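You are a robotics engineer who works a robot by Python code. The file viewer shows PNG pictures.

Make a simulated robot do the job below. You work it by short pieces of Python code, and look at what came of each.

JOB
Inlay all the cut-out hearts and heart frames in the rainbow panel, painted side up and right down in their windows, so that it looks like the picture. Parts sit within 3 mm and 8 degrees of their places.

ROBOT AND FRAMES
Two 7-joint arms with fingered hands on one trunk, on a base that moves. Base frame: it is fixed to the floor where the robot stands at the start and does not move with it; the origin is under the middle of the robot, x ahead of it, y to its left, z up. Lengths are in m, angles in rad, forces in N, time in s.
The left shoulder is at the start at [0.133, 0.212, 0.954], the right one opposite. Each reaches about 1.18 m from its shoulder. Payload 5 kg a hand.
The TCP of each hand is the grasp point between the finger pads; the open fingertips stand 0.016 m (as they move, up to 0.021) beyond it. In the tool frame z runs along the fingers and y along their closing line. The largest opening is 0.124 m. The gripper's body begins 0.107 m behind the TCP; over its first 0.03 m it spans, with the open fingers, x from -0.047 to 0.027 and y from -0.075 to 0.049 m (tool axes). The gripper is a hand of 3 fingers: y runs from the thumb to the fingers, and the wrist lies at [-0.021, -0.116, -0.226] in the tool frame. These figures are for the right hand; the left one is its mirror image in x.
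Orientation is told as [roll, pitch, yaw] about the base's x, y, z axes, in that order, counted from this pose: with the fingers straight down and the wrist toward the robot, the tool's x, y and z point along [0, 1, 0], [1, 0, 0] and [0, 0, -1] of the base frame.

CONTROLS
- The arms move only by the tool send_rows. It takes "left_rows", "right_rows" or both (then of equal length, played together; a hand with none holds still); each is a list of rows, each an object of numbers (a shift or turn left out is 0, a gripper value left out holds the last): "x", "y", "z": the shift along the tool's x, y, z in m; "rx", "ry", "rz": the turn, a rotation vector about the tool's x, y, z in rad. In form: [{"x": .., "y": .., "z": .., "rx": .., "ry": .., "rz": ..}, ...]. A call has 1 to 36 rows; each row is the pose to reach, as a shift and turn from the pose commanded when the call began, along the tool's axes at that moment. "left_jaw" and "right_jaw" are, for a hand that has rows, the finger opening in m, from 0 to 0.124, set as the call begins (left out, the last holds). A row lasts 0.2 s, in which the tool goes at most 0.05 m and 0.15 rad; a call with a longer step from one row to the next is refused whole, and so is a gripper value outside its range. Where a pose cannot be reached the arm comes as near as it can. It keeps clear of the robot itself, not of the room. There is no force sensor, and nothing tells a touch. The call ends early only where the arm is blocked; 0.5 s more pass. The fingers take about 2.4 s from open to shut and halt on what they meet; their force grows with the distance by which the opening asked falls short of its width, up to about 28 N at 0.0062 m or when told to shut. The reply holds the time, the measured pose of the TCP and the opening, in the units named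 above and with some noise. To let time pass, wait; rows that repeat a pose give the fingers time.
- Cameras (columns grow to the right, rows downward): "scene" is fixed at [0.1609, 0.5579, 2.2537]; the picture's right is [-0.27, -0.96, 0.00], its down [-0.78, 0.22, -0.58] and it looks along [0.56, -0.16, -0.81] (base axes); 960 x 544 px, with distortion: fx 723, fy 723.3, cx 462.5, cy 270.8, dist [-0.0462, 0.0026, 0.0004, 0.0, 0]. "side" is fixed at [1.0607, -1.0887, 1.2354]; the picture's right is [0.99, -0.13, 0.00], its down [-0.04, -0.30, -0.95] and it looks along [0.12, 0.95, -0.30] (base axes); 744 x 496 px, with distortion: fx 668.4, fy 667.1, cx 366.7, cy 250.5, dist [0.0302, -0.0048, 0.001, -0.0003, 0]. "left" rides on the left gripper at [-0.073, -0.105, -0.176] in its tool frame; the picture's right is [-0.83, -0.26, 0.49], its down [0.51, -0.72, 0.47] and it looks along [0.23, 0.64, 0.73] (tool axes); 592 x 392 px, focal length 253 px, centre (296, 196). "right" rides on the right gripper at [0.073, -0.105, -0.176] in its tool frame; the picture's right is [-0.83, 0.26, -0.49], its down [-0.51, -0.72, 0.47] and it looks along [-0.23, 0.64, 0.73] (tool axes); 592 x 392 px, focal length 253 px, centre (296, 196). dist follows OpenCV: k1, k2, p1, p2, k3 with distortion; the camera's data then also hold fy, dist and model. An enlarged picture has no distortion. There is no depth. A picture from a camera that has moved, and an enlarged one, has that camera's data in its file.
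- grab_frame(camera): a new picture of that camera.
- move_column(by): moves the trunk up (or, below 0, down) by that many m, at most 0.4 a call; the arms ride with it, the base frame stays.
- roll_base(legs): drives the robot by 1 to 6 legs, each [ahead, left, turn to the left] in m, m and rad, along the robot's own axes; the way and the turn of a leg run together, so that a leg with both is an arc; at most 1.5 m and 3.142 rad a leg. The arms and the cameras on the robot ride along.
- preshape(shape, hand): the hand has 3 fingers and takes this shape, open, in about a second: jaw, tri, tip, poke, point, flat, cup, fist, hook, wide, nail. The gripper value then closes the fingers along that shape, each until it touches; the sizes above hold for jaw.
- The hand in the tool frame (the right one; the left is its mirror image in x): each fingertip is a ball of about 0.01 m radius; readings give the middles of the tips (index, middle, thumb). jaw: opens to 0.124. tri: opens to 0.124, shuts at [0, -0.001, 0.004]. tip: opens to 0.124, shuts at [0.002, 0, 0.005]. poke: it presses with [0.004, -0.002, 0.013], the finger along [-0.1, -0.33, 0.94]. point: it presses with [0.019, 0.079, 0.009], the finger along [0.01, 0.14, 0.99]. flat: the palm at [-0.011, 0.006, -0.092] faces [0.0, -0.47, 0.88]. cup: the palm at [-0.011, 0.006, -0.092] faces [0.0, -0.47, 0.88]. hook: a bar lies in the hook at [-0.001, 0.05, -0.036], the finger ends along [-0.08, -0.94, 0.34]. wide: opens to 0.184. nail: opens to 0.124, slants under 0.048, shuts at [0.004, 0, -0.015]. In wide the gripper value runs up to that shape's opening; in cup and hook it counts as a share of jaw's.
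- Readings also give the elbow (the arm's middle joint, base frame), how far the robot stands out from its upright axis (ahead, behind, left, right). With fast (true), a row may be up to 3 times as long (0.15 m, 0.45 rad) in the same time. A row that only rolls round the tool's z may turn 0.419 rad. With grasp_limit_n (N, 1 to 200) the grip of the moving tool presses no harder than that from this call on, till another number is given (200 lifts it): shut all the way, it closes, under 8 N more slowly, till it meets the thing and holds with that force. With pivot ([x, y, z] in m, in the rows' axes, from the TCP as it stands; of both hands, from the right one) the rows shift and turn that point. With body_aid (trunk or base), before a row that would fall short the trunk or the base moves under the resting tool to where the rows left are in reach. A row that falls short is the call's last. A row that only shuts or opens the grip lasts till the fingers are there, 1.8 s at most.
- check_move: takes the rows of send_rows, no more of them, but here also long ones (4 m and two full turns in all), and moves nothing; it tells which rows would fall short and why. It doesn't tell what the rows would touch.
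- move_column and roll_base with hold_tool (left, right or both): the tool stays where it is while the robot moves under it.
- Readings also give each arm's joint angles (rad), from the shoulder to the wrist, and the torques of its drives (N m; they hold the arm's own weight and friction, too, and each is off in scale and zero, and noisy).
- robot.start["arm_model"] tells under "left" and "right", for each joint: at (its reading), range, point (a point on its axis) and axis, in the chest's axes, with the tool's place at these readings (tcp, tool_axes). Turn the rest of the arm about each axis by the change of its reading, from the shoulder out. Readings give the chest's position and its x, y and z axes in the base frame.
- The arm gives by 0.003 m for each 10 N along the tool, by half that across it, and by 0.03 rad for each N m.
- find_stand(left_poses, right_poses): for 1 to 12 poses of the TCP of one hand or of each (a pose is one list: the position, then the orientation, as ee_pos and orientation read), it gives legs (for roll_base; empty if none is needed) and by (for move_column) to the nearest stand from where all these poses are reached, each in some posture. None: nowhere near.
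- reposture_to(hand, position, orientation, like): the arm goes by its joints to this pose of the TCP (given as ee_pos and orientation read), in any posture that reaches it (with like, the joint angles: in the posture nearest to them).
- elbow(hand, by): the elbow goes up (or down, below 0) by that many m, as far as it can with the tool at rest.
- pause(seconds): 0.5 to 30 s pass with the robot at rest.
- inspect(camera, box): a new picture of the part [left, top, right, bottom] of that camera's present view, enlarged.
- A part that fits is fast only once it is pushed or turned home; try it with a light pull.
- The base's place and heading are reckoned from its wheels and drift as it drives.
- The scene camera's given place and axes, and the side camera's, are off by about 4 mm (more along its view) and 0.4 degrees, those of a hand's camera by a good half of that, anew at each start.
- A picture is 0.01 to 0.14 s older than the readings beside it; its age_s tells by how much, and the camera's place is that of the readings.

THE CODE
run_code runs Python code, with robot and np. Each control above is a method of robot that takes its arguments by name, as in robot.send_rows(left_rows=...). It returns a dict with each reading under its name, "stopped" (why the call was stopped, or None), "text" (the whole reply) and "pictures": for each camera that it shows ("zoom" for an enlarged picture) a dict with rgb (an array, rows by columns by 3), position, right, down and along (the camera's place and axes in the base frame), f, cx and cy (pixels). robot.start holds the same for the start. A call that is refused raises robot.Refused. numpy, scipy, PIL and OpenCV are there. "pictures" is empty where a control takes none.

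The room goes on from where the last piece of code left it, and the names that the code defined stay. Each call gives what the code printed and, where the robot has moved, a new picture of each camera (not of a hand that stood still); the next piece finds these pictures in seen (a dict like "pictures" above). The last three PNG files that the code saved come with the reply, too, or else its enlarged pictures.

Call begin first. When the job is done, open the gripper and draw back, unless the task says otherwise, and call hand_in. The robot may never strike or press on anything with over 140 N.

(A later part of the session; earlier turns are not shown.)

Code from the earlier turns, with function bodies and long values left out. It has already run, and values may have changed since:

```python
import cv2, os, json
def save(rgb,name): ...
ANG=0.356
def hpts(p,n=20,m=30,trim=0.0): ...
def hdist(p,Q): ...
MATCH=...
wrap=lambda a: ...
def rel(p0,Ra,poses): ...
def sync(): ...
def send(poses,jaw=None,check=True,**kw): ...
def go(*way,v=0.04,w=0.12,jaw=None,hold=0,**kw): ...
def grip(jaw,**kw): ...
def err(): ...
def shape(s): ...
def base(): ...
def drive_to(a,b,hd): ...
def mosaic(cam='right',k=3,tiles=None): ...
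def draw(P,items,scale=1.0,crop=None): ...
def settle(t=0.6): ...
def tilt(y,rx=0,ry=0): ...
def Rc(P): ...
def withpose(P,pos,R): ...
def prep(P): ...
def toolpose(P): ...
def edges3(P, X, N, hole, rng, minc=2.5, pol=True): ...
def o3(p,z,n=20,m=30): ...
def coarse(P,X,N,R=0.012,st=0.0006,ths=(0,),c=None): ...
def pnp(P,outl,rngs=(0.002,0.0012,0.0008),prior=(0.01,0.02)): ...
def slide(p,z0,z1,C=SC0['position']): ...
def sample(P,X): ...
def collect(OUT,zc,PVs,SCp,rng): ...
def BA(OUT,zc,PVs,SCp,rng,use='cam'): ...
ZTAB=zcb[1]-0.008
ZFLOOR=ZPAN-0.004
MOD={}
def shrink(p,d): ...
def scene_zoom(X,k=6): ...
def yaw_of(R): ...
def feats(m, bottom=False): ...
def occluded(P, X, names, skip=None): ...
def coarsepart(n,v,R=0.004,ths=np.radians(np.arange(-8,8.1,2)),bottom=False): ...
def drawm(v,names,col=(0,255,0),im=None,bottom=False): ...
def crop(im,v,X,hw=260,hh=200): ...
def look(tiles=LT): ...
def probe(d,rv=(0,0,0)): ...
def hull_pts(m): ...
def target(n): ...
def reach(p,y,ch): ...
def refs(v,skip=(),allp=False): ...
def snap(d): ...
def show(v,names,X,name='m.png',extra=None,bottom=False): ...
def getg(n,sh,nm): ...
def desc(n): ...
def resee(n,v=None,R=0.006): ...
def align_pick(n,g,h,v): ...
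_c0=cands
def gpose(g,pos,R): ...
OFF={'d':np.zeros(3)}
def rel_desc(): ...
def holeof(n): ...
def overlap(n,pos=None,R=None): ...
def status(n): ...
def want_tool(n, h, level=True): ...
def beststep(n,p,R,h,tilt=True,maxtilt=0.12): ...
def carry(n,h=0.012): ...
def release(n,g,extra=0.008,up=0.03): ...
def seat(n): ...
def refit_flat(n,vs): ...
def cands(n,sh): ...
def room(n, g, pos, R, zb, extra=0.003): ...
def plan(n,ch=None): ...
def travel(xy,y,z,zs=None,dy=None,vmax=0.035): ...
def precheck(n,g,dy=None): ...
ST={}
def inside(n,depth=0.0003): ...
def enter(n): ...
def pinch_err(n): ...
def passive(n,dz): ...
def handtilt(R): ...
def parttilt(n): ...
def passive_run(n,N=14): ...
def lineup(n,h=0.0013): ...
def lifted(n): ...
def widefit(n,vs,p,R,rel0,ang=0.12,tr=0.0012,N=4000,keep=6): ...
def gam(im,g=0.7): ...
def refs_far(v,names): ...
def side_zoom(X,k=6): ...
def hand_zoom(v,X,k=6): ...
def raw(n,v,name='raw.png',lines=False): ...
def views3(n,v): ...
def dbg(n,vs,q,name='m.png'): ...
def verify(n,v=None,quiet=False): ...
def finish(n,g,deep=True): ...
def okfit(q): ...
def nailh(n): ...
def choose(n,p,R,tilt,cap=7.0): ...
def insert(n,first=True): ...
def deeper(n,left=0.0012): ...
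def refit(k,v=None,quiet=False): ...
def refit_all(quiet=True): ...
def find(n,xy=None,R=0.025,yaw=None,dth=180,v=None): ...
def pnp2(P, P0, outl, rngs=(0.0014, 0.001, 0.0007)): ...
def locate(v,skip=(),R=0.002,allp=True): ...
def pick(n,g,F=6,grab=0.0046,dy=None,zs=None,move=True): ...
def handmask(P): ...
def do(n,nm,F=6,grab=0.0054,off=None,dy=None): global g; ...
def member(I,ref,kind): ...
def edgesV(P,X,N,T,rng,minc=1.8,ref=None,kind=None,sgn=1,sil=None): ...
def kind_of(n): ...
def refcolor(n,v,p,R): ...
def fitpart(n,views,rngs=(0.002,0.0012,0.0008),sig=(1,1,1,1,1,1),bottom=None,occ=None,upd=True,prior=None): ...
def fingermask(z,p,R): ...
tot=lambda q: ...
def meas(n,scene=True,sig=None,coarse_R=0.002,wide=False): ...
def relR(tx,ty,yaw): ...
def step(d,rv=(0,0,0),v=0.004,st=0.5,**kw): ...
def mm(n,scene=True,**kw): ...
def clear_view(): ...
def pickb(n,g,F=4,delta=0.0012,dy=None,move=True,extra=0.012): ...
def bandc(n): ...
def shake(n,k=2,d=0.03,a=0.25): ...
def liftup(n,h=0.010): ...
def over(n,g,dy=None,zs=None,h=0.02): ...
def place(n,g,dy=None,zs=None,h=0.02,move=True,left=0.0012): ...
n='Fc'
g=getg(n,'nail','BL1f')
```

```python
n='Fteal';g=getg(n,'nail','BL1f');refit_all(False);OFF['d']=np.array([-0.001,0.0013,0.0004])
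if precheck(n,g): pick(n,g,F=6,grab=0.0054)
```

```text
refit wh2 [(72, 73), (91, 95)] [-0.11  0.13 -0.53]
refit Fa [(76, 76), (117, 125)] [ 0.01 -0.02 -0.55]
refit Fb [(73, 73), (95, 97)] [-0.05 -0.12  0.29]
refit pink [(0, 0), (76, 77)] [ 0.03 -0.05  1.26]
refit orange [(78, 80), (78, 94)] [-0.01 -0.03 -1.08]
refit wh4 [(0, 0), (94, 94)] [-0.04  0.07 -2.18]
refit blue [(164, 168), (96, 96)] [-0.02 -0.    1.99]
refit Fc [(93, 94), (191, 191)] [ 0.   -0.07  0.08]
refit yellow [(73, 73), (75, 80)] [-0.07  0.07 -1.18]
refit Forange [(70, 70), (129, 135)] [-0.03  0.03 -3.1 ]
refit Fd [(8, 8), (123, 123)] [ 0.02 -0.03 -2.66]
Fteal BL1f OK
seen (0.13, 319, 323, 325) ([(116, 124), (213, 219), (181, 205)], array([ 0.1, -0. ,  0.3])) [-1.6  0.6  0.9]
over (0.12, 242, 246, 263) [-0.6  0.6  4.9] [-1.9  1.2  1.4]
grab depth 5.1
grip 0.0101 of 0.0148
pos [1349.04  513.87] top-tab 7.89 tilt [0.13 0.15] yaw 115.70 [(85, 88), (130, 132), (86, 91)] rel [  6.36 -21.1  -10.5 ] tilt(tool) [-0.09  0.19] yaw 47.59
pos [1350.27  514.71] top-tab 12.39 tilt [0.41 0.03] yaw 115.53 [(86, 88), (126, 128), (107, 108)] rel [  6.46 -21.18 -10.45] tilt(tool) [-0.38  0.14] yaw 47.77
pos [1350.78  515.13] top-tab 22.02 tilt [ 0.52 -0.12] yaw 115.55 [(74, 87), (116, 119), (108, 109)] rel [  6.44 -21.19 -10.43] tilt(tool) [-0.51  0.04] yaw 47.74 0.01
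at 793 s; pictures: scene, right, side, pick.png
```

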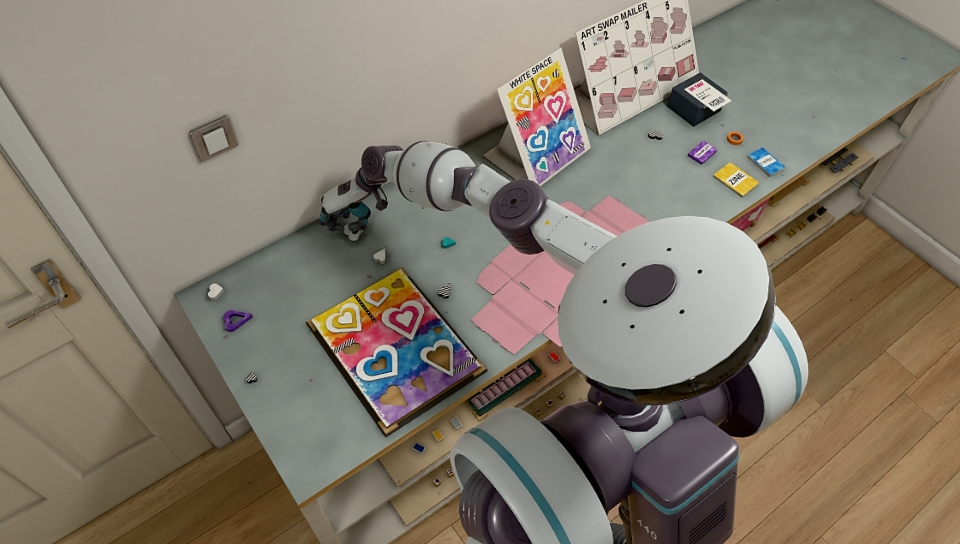

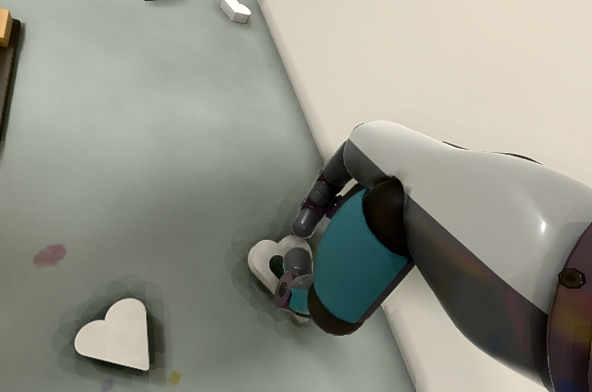

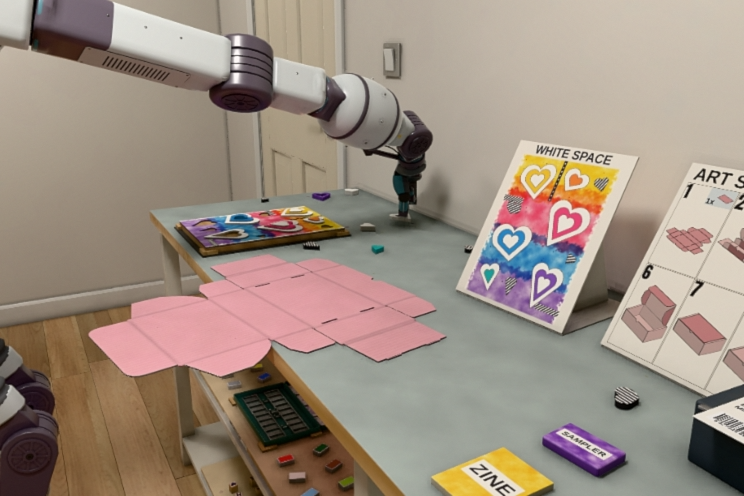

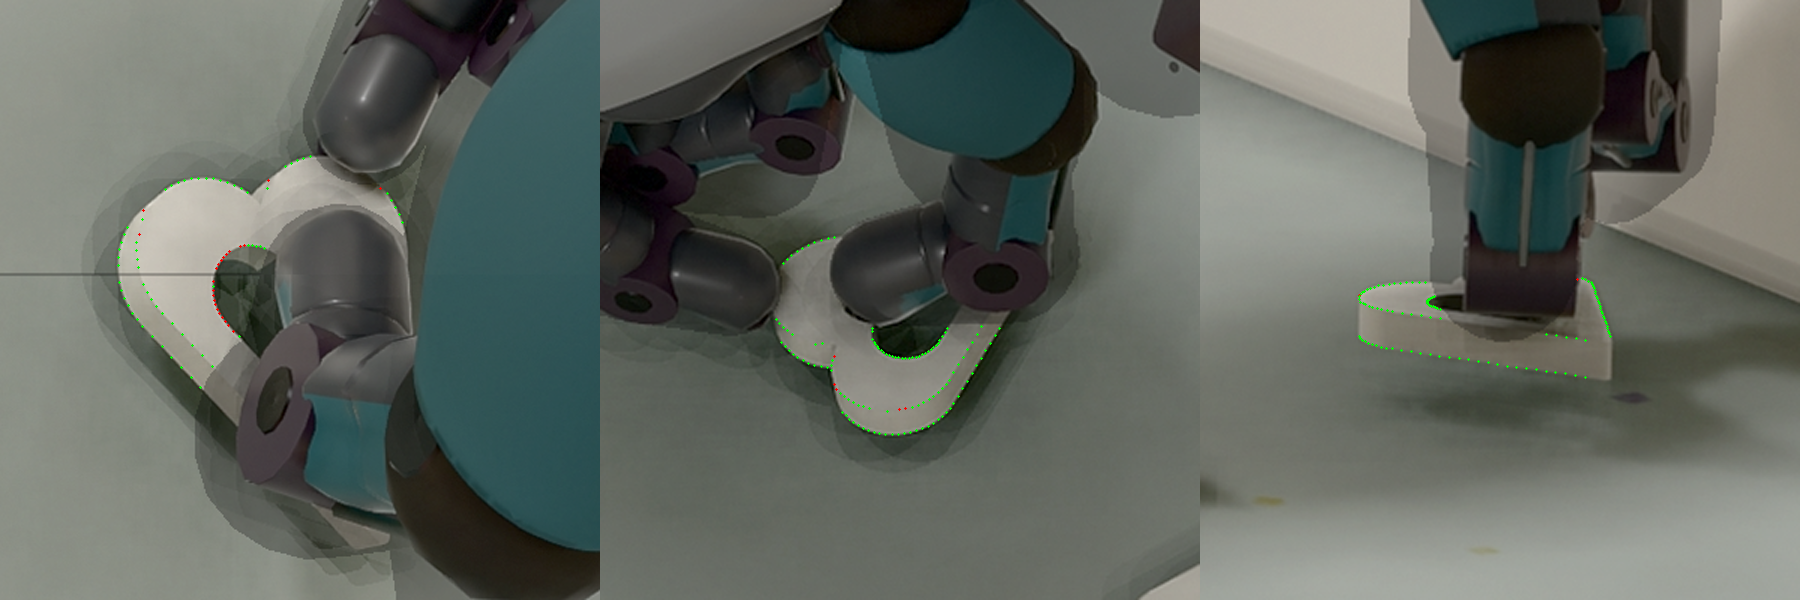

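```python
over(n,g)
```

```text
grip 0.01 -> 0.01
dxy(grid) [ 1.32 -2.69] dyaw -0.00 tilt [ 0.4 -0.3] | overlap 2.58 | bottom over rim 19.08..19.50 | over floor 23.28 [(78, 82), (10, 10), (73, 80)] 911 | rel [  6.8 -21.3 -10.1] [-0.4  0.1]
at 803 s; pictures: scene, right, side, m.png
```

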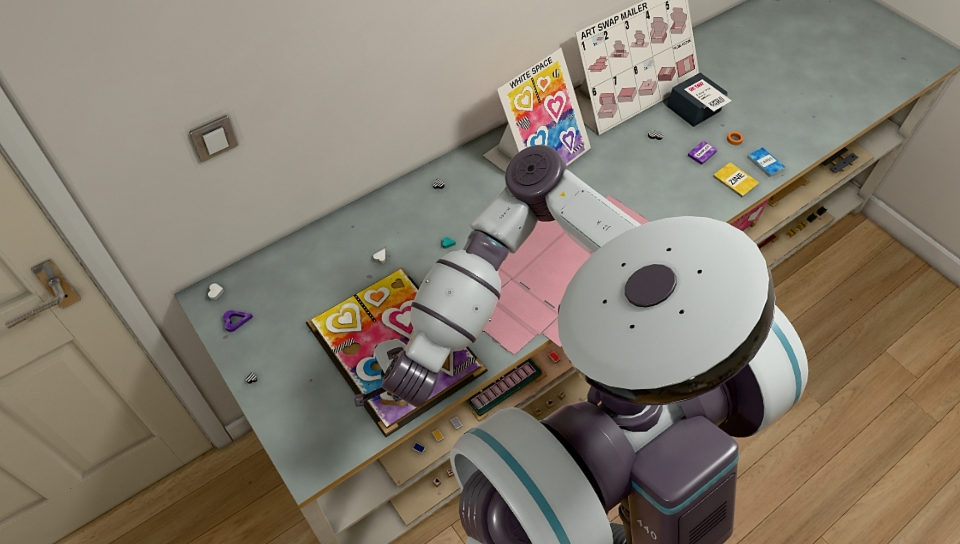

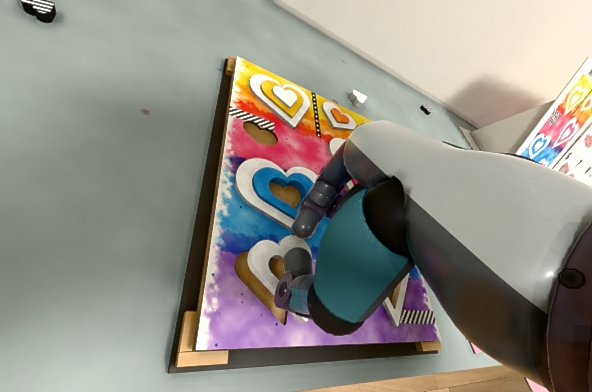

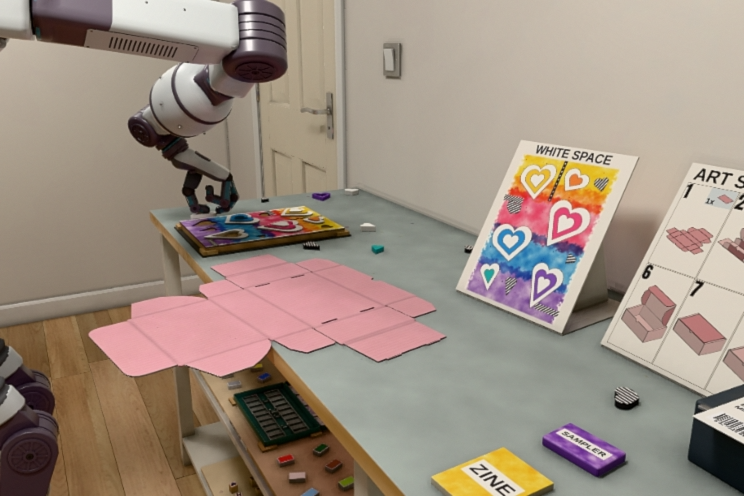

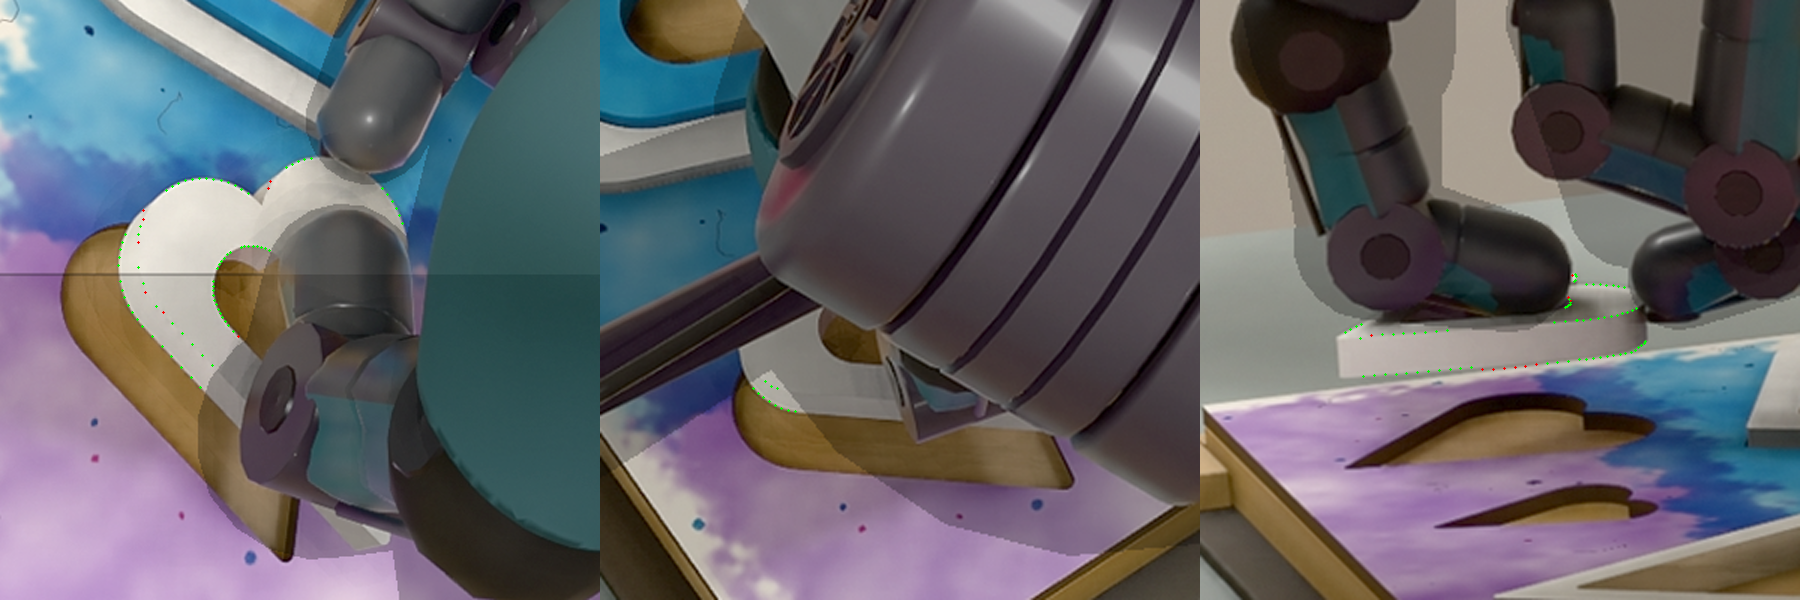

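```python
place(n,g,move=False,left=0.0022)
```

```text
dxy(grid) [ 1.32 -2.68] dyaw -0.03 tilt [ 0.4 -0.3] | overlap 2.58 | bottom over rim 19.06..19.49 | over floor 23.27 [(78, 82), (11, 11), (75, 81)] 919 | rel [  6.8 -21.3 -10.1] [-0.3  0.2] 
dxy(grid) [0.42 0.65] dyaw 0.01 tilt [ 0.3 -0.3] | overlap 0.33 | bottom over rim 3.54..3.96 | over floor 7.73 [(88, 89), (8, 8), (65, 78)] 863 | rel [  6.8 -21.4 -10.3] [-0.4  0.1] recentre [ 0.   0.  -0.4]
dxy(grid) [-0.58 -0.41] dyaw 0.01 tilt [ 0.4 -0.2] | overlap 0.09 | bottom over rim 1.45..1.85 | over floor 5.66 [(88, 89), (7, 7), (67, 77)] 875 | rel [  6.8 -21.3 -10.1] [-0.3  0.2] 
dxy(grid) [-0.54 -0.39] dyaw -0.02 tilt [ 0.4 -0.3] | overlap 0.06 | bottom over rim 0.36..0.77 | over floor 4.56 [(88, 89), (7, 7), (46, 56)] 856 | rel [  6.8 -21.3 -10.1] [-0.3  0.1] 
dxy(grid) [-0.61 -0.35] dyaw -0.02 tilt [ 0.4 -0.5] | overlap 0.13 | bottom over rim -0.74..-0.17 | over floor 3.51 [(70, 71), (1, 1), (32, 39)] 857 | rel [  6.8 -21.4 -10.1] [-0.5  0.1] 
dxy(grid) [-0.56 -0.31] dyaw -0.03 tilt [ 1.  -0.3] | overlap 0.09 | bottom over rim -1.78..-0.86 | over floor 2.73 [(71, 72), (0, 0), (36, 41)] 860 | rel [  6.8 -21.3 -10.3] [-0.5  0.7] 
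Fteal dxy(grid) [-0.48 -0.38] dyaw -0.40 tilt [-0.3  0. ] | overlap 0.16 | bottom over rim -4.23..-4.02 | over floor -0.14 [(105, 105), (9, 21), (188, 191)] [0.02 0.03 0.02 1.33 1.55 2.19] (0.16, 849, 902, 922)
SEATED dxy(grid) [-0.53 -0.4 ] dyaw -0.14 tilt [-0. -0.] | overlap 0.10 | bottom over rim -4.02..-4.02 | over floor -0.02
at 814 s; pictures: scene, right, side, m.png
```

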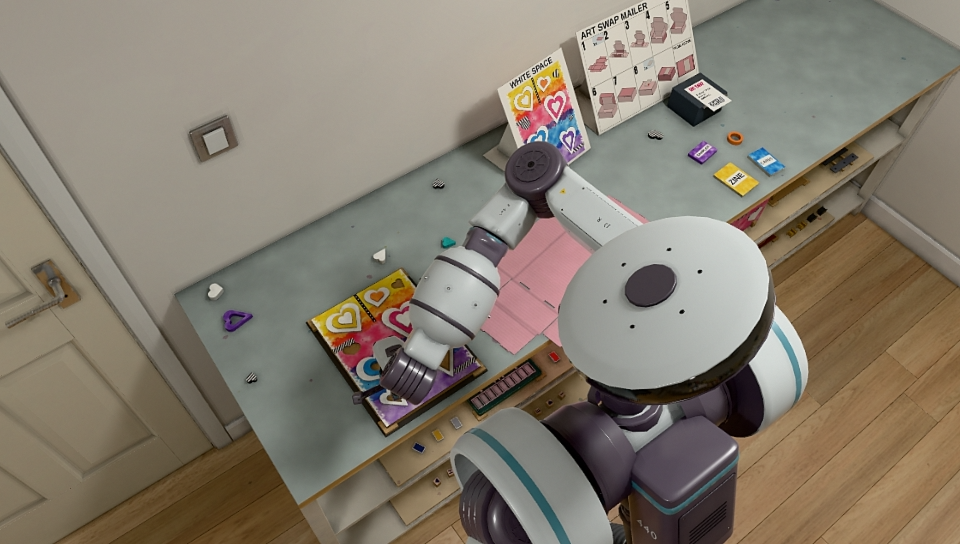

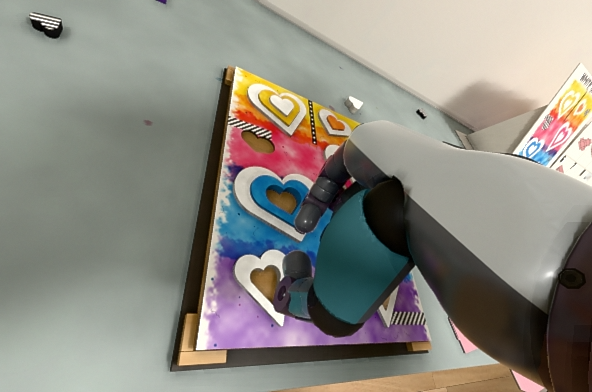

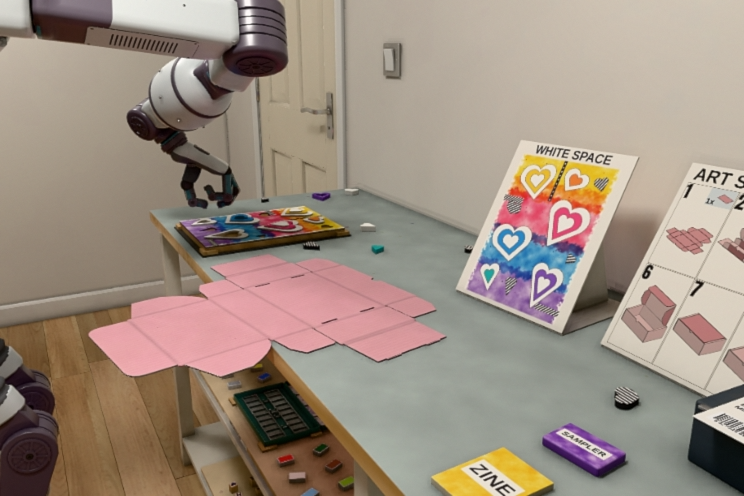

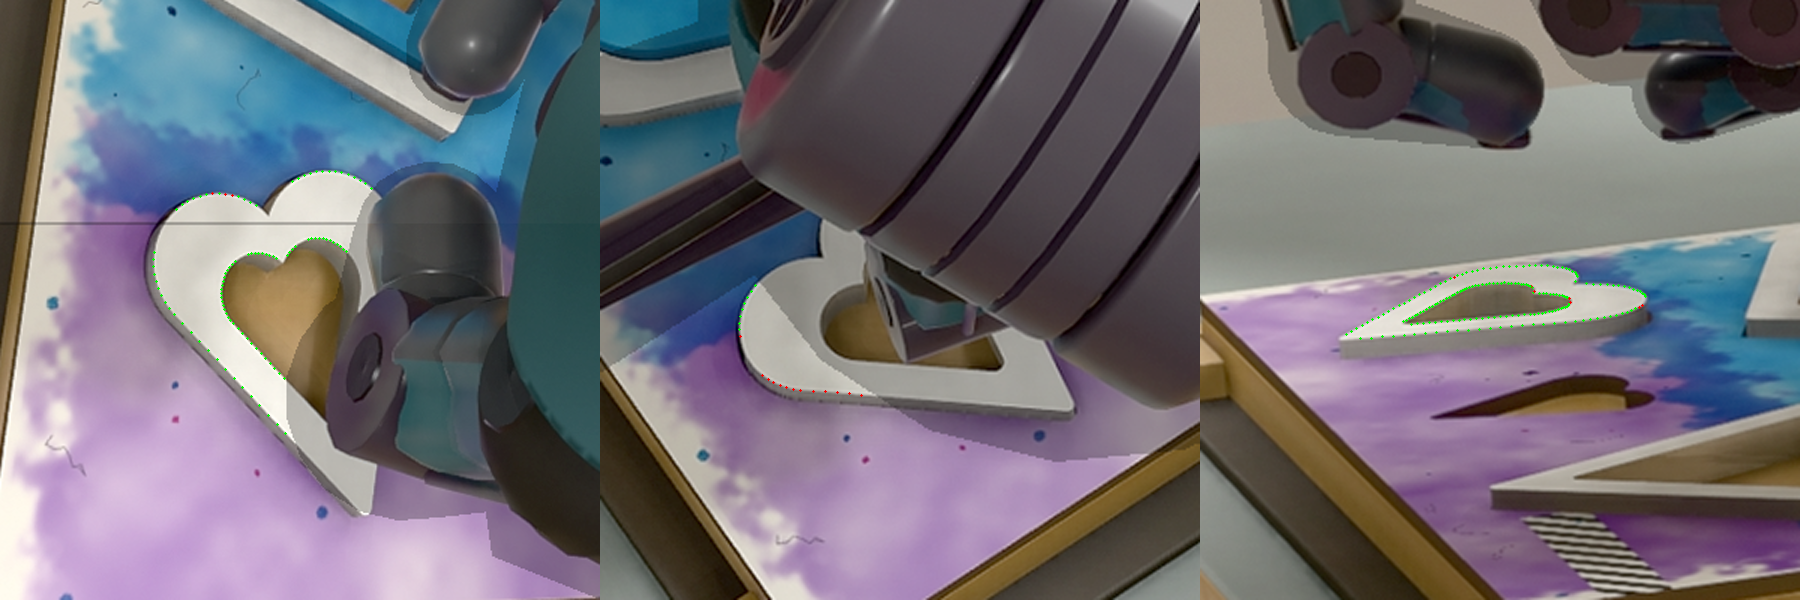

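```python
n='teal';g=getg(n,'nail','S1t');OFF['d']=np.array([-0.0006,0.002,0.0004])
if precheck(n,g):
    pick(n,g,F=5,grab=0.0054)
    if lifted(n) and parttilt(n)<0.2:
        refit('Fteal');over(n,g)
```

```text
teal S1t OK
seen (0.13, 1772, 1823, 1845) ([(71, 78), (104, 105), (103, 146)], array([ 0.1, -0. , -2.3])) [-1.   2.3  1.2]
over (0.13, 1711, 1753, 1765) [ 0.3 -0.1  3.9] [-0.6  1.6  0.9]
grab depth 5.1
grip 0.0193 of 0.0269
pos [1260.5   293.28] top-tab 10.44 tilt [-0.62 -0.42] yaw 74.26 [(44, 53), (56, 58), (71, 88)] rel [ 5.12 -3.81 -9.37] tilt(tool) [0.7  0.03] yaw 148.17
pos [1260.32  292.38] top-tab 14.15 tilt [-2.91 -0.23] yaw 73.58 [(44, 56), (51, 65), (55, 92)] rel [ 5.65 -4.37 -9.4 ] tilt(tool) [2.24 1.73] yaw 148.82
pos [1259.99  292.38] top-tab 24.12 tilt [-3.13 -0.42] yaw 73.63 [(42, 57), (45, 64), (79, 95)] rel [ 5.64 -4.39 -9.35] tilt(tool) [2.55 1.76] yaw 148.77 0.0189
refit Fteal [(170, 170), (183, 192)] [ 0.26 -0.05 -1.45]
grip 0.0189 -> 0.0189
dxy(grid) [-0.06 -1.11] dyaw 0.10 tilt [-2.3  0.7] | overlap 0.63 | bottom over rim 19.29..20.42 | over floor 27.76 [(37, 58), (86, 91), (43, 47)] 202 | rel [ 5.6 -4.4 -9.3] [1.8 1.4]
at 842 s; pictures: scene, right, side, pick.png, m.png
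```

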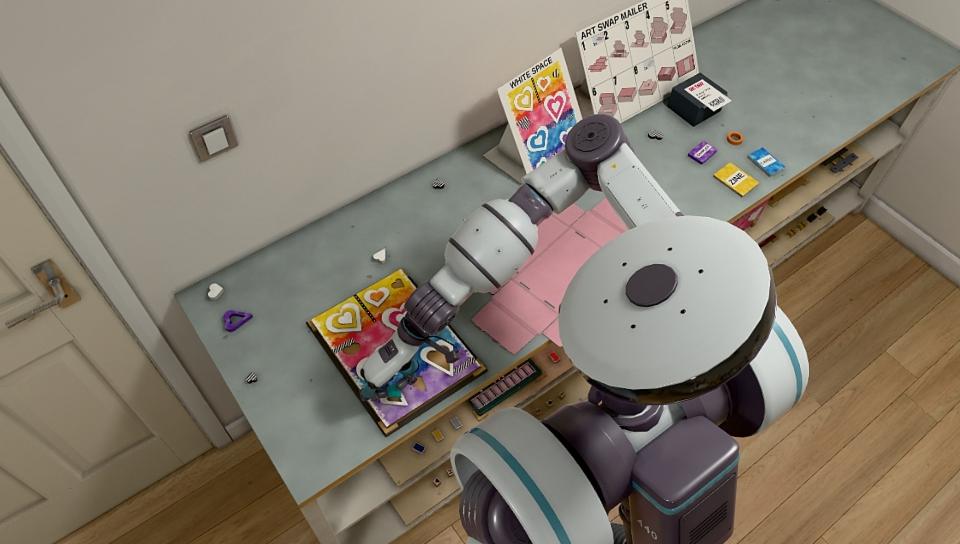

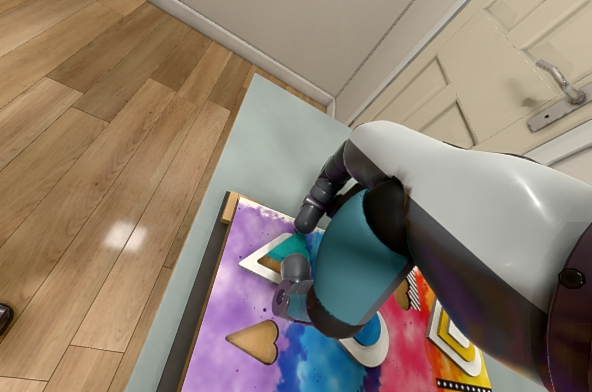

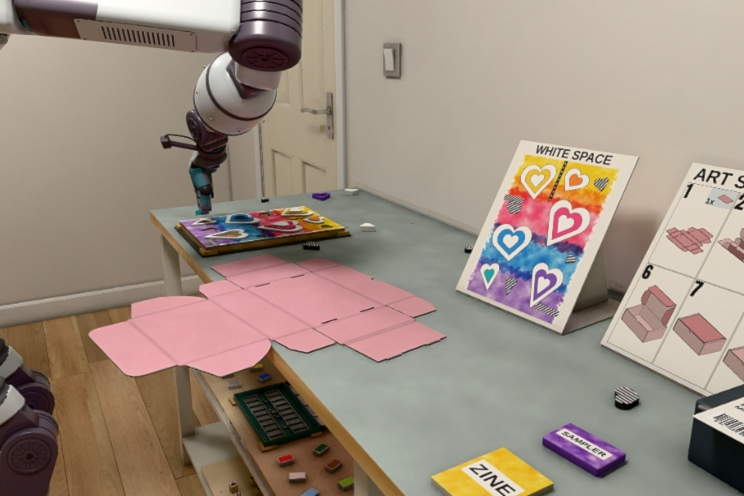

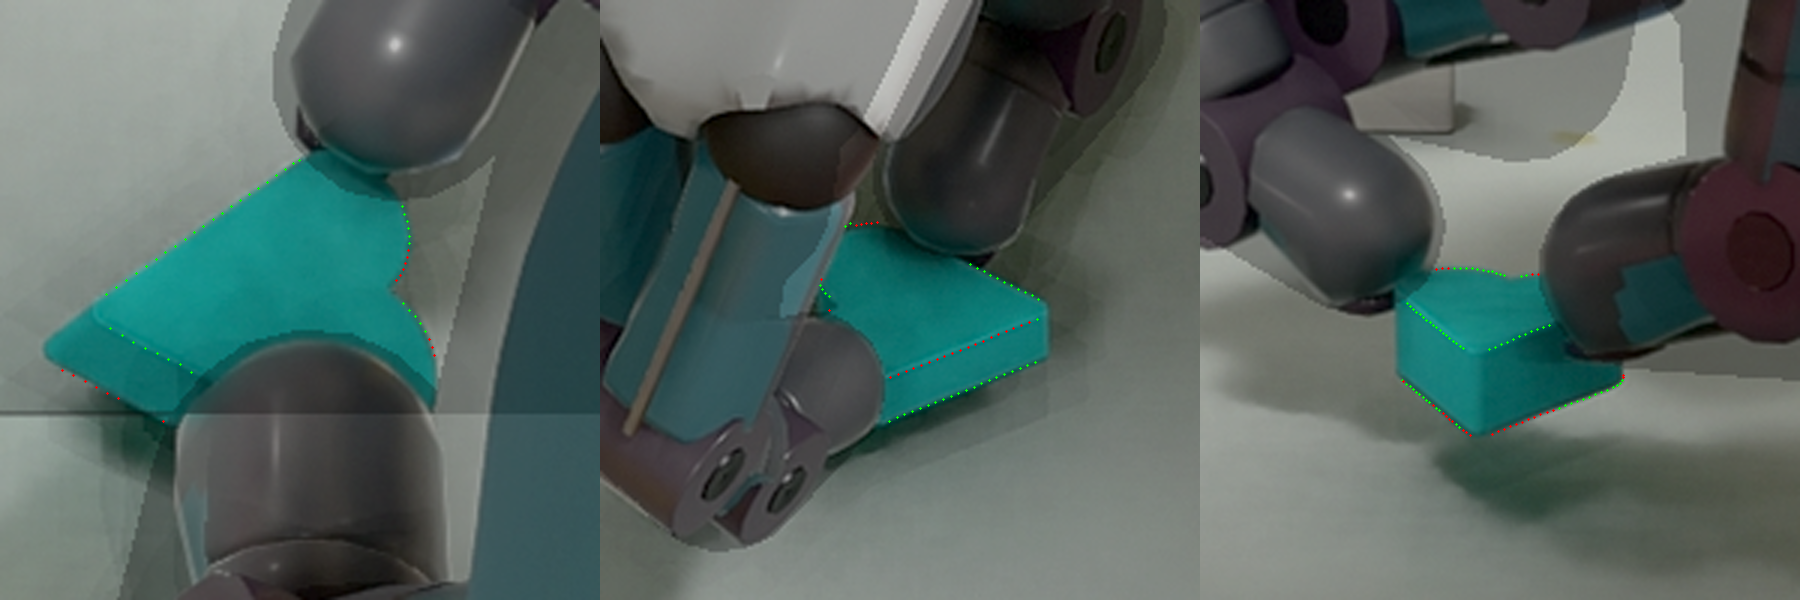

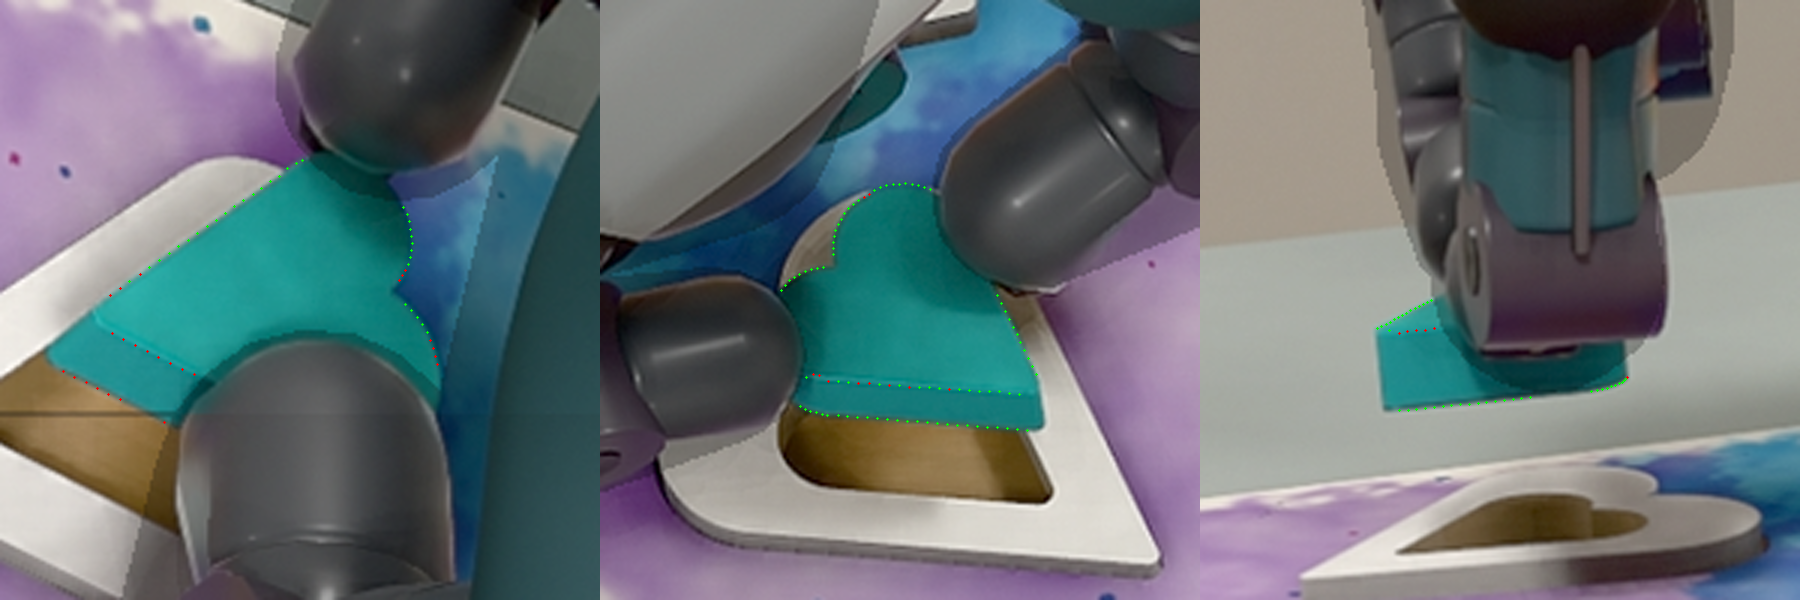

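```python
place(n,g,move=False)
```

```text
dxy(grid) [-0.08 -1.09] dyaw 0.14 tilt [-2.3  0.6] | overlap 0.62 | bottom over rim 19.34..20.42 | over floor 27.78 [(36, 58), (86, 91), (46, 50)] 198 | rel [ 5.6 -4.4 -9.2] [1.8 1.3] 
refit Fteal [(84, 84), (177, 192), (58, 58)] [-0.   -0.01  0.36]
dxy(grid) [-0.45  0.65] dyaw 0.28 tilt [ 0.4 -0.1] | overlap 0.43 | bottom over rim 4.42..4.64 | over floor 12.50 [(44, 58), (91, 92), (31, 35)] 182 | rel [ 5.6 -4.4 -9.2] [1.7 1.1] 
dxy(grid) [-0.52 -0.29] dyaw 0.21 tilt [ 0.6 -0.2] | overlap 0.16 | bottom over rim 1.27..1.56 | over floor 9.40 [(43, 58), (81, 92), (28, 35)] 168 | rel [ 5.6 -4.4 -9.1] [1.6 1. ] 
dxy(grid) [-0.74 -1.09] dyaw 0.44 tilt [ 1.8 -0.8] | overlap 0.42 | bottom over rim -0.24..0.69 | over floor 8.22 [(51, 51), (84, 89), (20, 20)] 158 | rel [ 5.6 -4.3 -9. ] [ 0.8 -0. ] 
dxy(grid) [ 0.45 -0.23] dyaw -0.45 tilt [-0.1 -0.7] | overlap 0.19 | bottom over rim 0.33..0.72 | over floor 8.49 [(46, 55), (85, 93), (30, 31)] 157 | rel [ 5.8 -4.4 -9.2] [2.4 0.9] 
dxy(grid) [ 0.24 -0.65] dyaw 5.14 tilt [-2.   2.3] | overlap 1.48 | bottom over rim -1.30..0.16 | over floor 7.49 [(47, 52), (60, 65), (22, 22)] 150 | rel [ 6.2 -3.9 -9. ] [2.9 4.3] 
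dxy(grid) [-0.35 -0.55] dyaw 0.68 tilt [-1.9  3.2] | overlap 0.13 | bottom over rim -2.06..-0.28 | over floor 6.94 [(43, 51), (63, 64), (12, 13)] 132 | rel [ 6.2 -3.9 -9.4] [2.7 4.9] 
dxy(grid) [-0.41 -0.36] dyaw 0.90 tilt [-1.7  3.5] | overlap 0.14 | bottom over rim -3.27..-1.43 | over floor 5.80 [(45, 51), (63, 66), (10, 13)] 134 | rel [ 6.1 -3.8 -9.2] [2.4 5.2] 
dxy(grid) [-0.45 -0.38] dyaw 0.80 tilt [-1.8  2.7] | overlap 0.16 | bottom over rim -5.59..-4.03 | over floor 3.28 [(52, 53), (60, 63), (9, 13)] 130 | rel [ 6.3 -4.  -9.1] [2.7 4.5] 
teal dxy(grid) [ 0.06 -0.07] dyaw 0.81 tilt [-0.4 -0.2] | overlap -0.09 | bottom over rim -8.23..-8.00 | over floor -0.15 [(29, 59), (85, 92), (92, 93)] [0.03 0.04 0.03 2.56 2.91 2.97] (0.17, 157, 183, 186)
SEATED dxy(grid) [-0.04 -0.19] dyaw 0.84 tilt [-0. -0.] | overlap -0.01 | bottom over rim -7.97..-7.97 | over floor -0.01
at 856 s; pictures: scene, right, side, m.png
```

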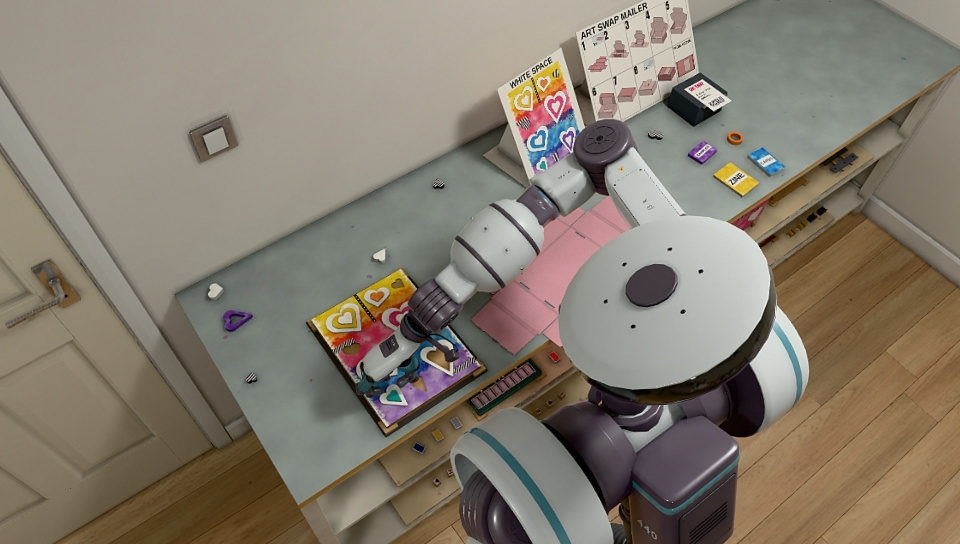

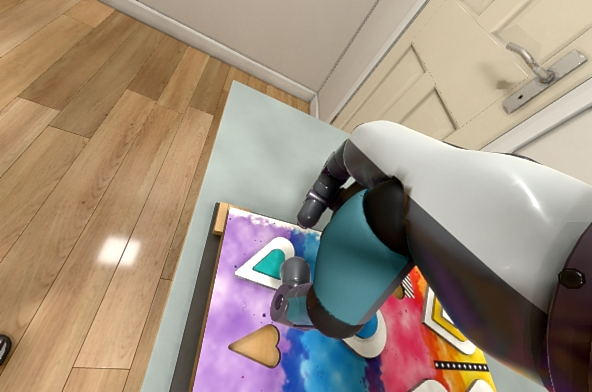

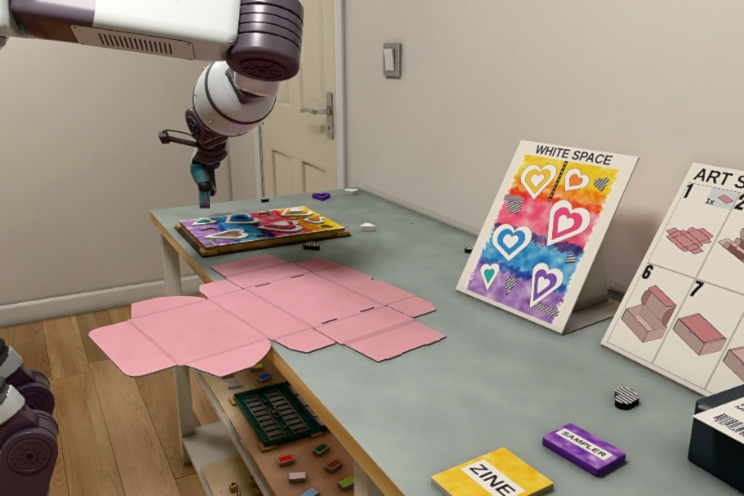

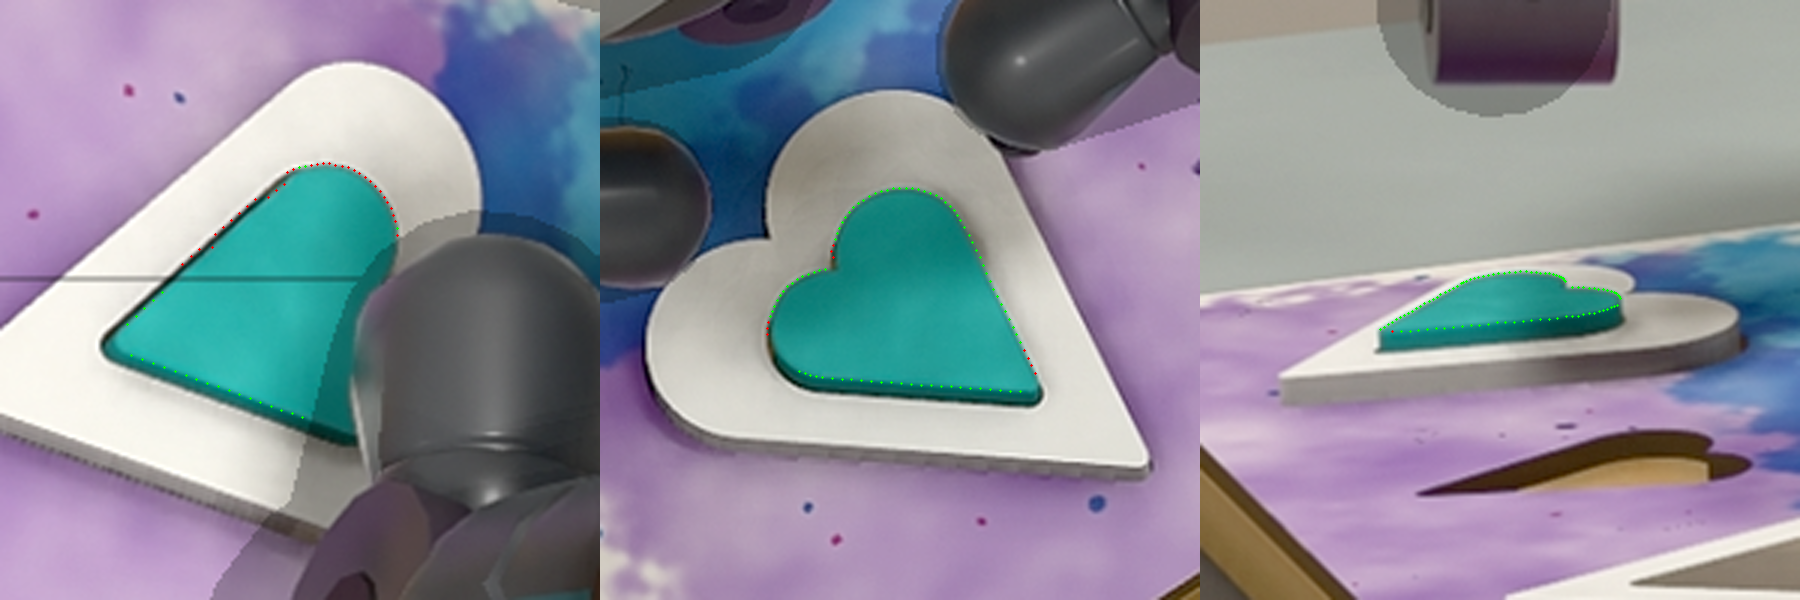

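```python
clear_view()
def lst(k):
    for gg in cands(k,'nail'):
        m=MOD[k];tp,tR=target(k);c0,y0=gpose(gg,m['pos'],m['R']);c1,y1=gpose(gg,tp,tR)
        ra=room(k,gg,m['pos'],m['R'],ZTAB+m['th']-0.0045);rb=room(k,gg,tp,tR,ZFLOOR+m['th']-0.005)
        import io,contextlib
        f=io.StringIO()
        with contextlib.redirect_stdout(f): ok=precheck(k,gg)
        print('  ',k,gg['name'],'%.0f -> %.0f'%(np.degrees(wrap(y0-ANG)),np.degrees(wrap(y1-ANG))),'w %.1f com %.1f'%(gg['width']*1000,gg['com']*1000),'room %.0f %s / %.0f %s'%(ra[0]*1000,ra[1],rb[0]*1000,rb[1]),'OK' if ok else f.getvalue().split('short:')[-1][:70].strip())
for k in ['st2','st3','st1']: lst(k)
ims=[]
for k in ['st1','st2','st3','st4']:
    X=MOD[k]['pos'];row=[]
    for z in (scene_zoom(X),side_zoom(X)):
        row.append(cv2.resize(gam(crop(drawm(z,[k],bottom=True),z,X,75,75)),None,fx=3,fy=3,interpolation=cv2.INTER_CUBIC))
    ims.append(np.vstack(row))
save(np.hstack(ims),'st.png')
```

```text
st2 LL+ -150 -> 101 w 28.9 com 7.8 room 42 Fd / -13 teal OK
   st2 LL- 30 -> -79 w 28.9 com -7.8 room 42 Fd / -13 teal row 26, 27 (row 26: joint 6, 7 at its end (1 is at the shoulder); sho
   st2 S1f 2 -> -108 w 27.3 com -4.3 room 50 None / -9 teal row 23, 24, 25, 26, 27 (row 23: joint 6, 7 at its end (1 is at the sh
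   st2 S1t -178 -> 72 w 27.3 com 4.3 room 50 None / -9 teal OK
   st2 S2f -131 -> 119 w 28.2 com 4.9 room 27 Fd / -4 teal row 9, 10, 11, 12, 13, 14 (row 9: joint 6, 7 at its end (1 is at the
   st2 S2t 49 -> -61 w 28.3 com -4.9 room 27 Fd / -5 teal OK
   st3 LL+ -121 -> 113 w 30.8 com 3.6 room 50 None / -9 orange row 10, 11, 12, 13 (row 10: the arm is stretched; short by 0.042 m an
   st3 LL- 59 -> -67 w 30.8 com -3.6 room 50 None / -9 orange row 11, 12 (row 11: the arm is stretched; short by 0.063 m and 0.0 ra
   st3 S1f 25 -> -101 w 28.4 com 0.5 room 50 None / -9 orange OK
   st3 S1t -155 -> 79 w 28.4 com -0.5 room 50 None / -8 orange row 8, 9, 10, 11, 12, 13, 14, 15, 16, 17, 18, 19, 20 (row 8: the arm
   st3 S2f -78 -> 156 w 27.0 com -2.8 room 50 None / 9 pink OK
   st3 S2t 102 -> -24 w 27.0 com 2.8 room 50 None / 8 pink row 9, 10, 11, 12, 13, 14 (row 9: the arm is stretched; short by 0.02
   st1 LL+ -117 -> 62 w 23.0 com 2.7 room 50 None / -5 pink row 8, 9, 10, 11, 12, 13, 14, 15 (row 8: joint 2, 6 at its end (1 is
   st1 LL- 63 -> -118 w 23.0 com -2.7 room 50 None / -5 pink row 24, 25, 26, 27 (row 24: joint 6, 7 at its end (1 is at the should
   st1 S1f 20 -> -161 w 20.1 com 2.1 room 50 None / -8 pink OK
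   st1 S1t -160 -> 19 w 20.1 com -2.1 room 50 None / -7 pink row 8, 9, 10, 11, 12, 13, 14, 15 (row 8: joint 2 at its end (1 is at
   st1 S2f -83 -> 96 w 21.1 com -0.4 room 50 None / 14 Fc row 9, 10, 11, 12, 13, 14 (row 9: joint 2 at its end (1 is at the sho
   st1 S2t 97 -> -84 w 21.1 com 0.4 room 50 None / 14 Fc OK
at 860 s; pictures: scene, right, side, st.png
```

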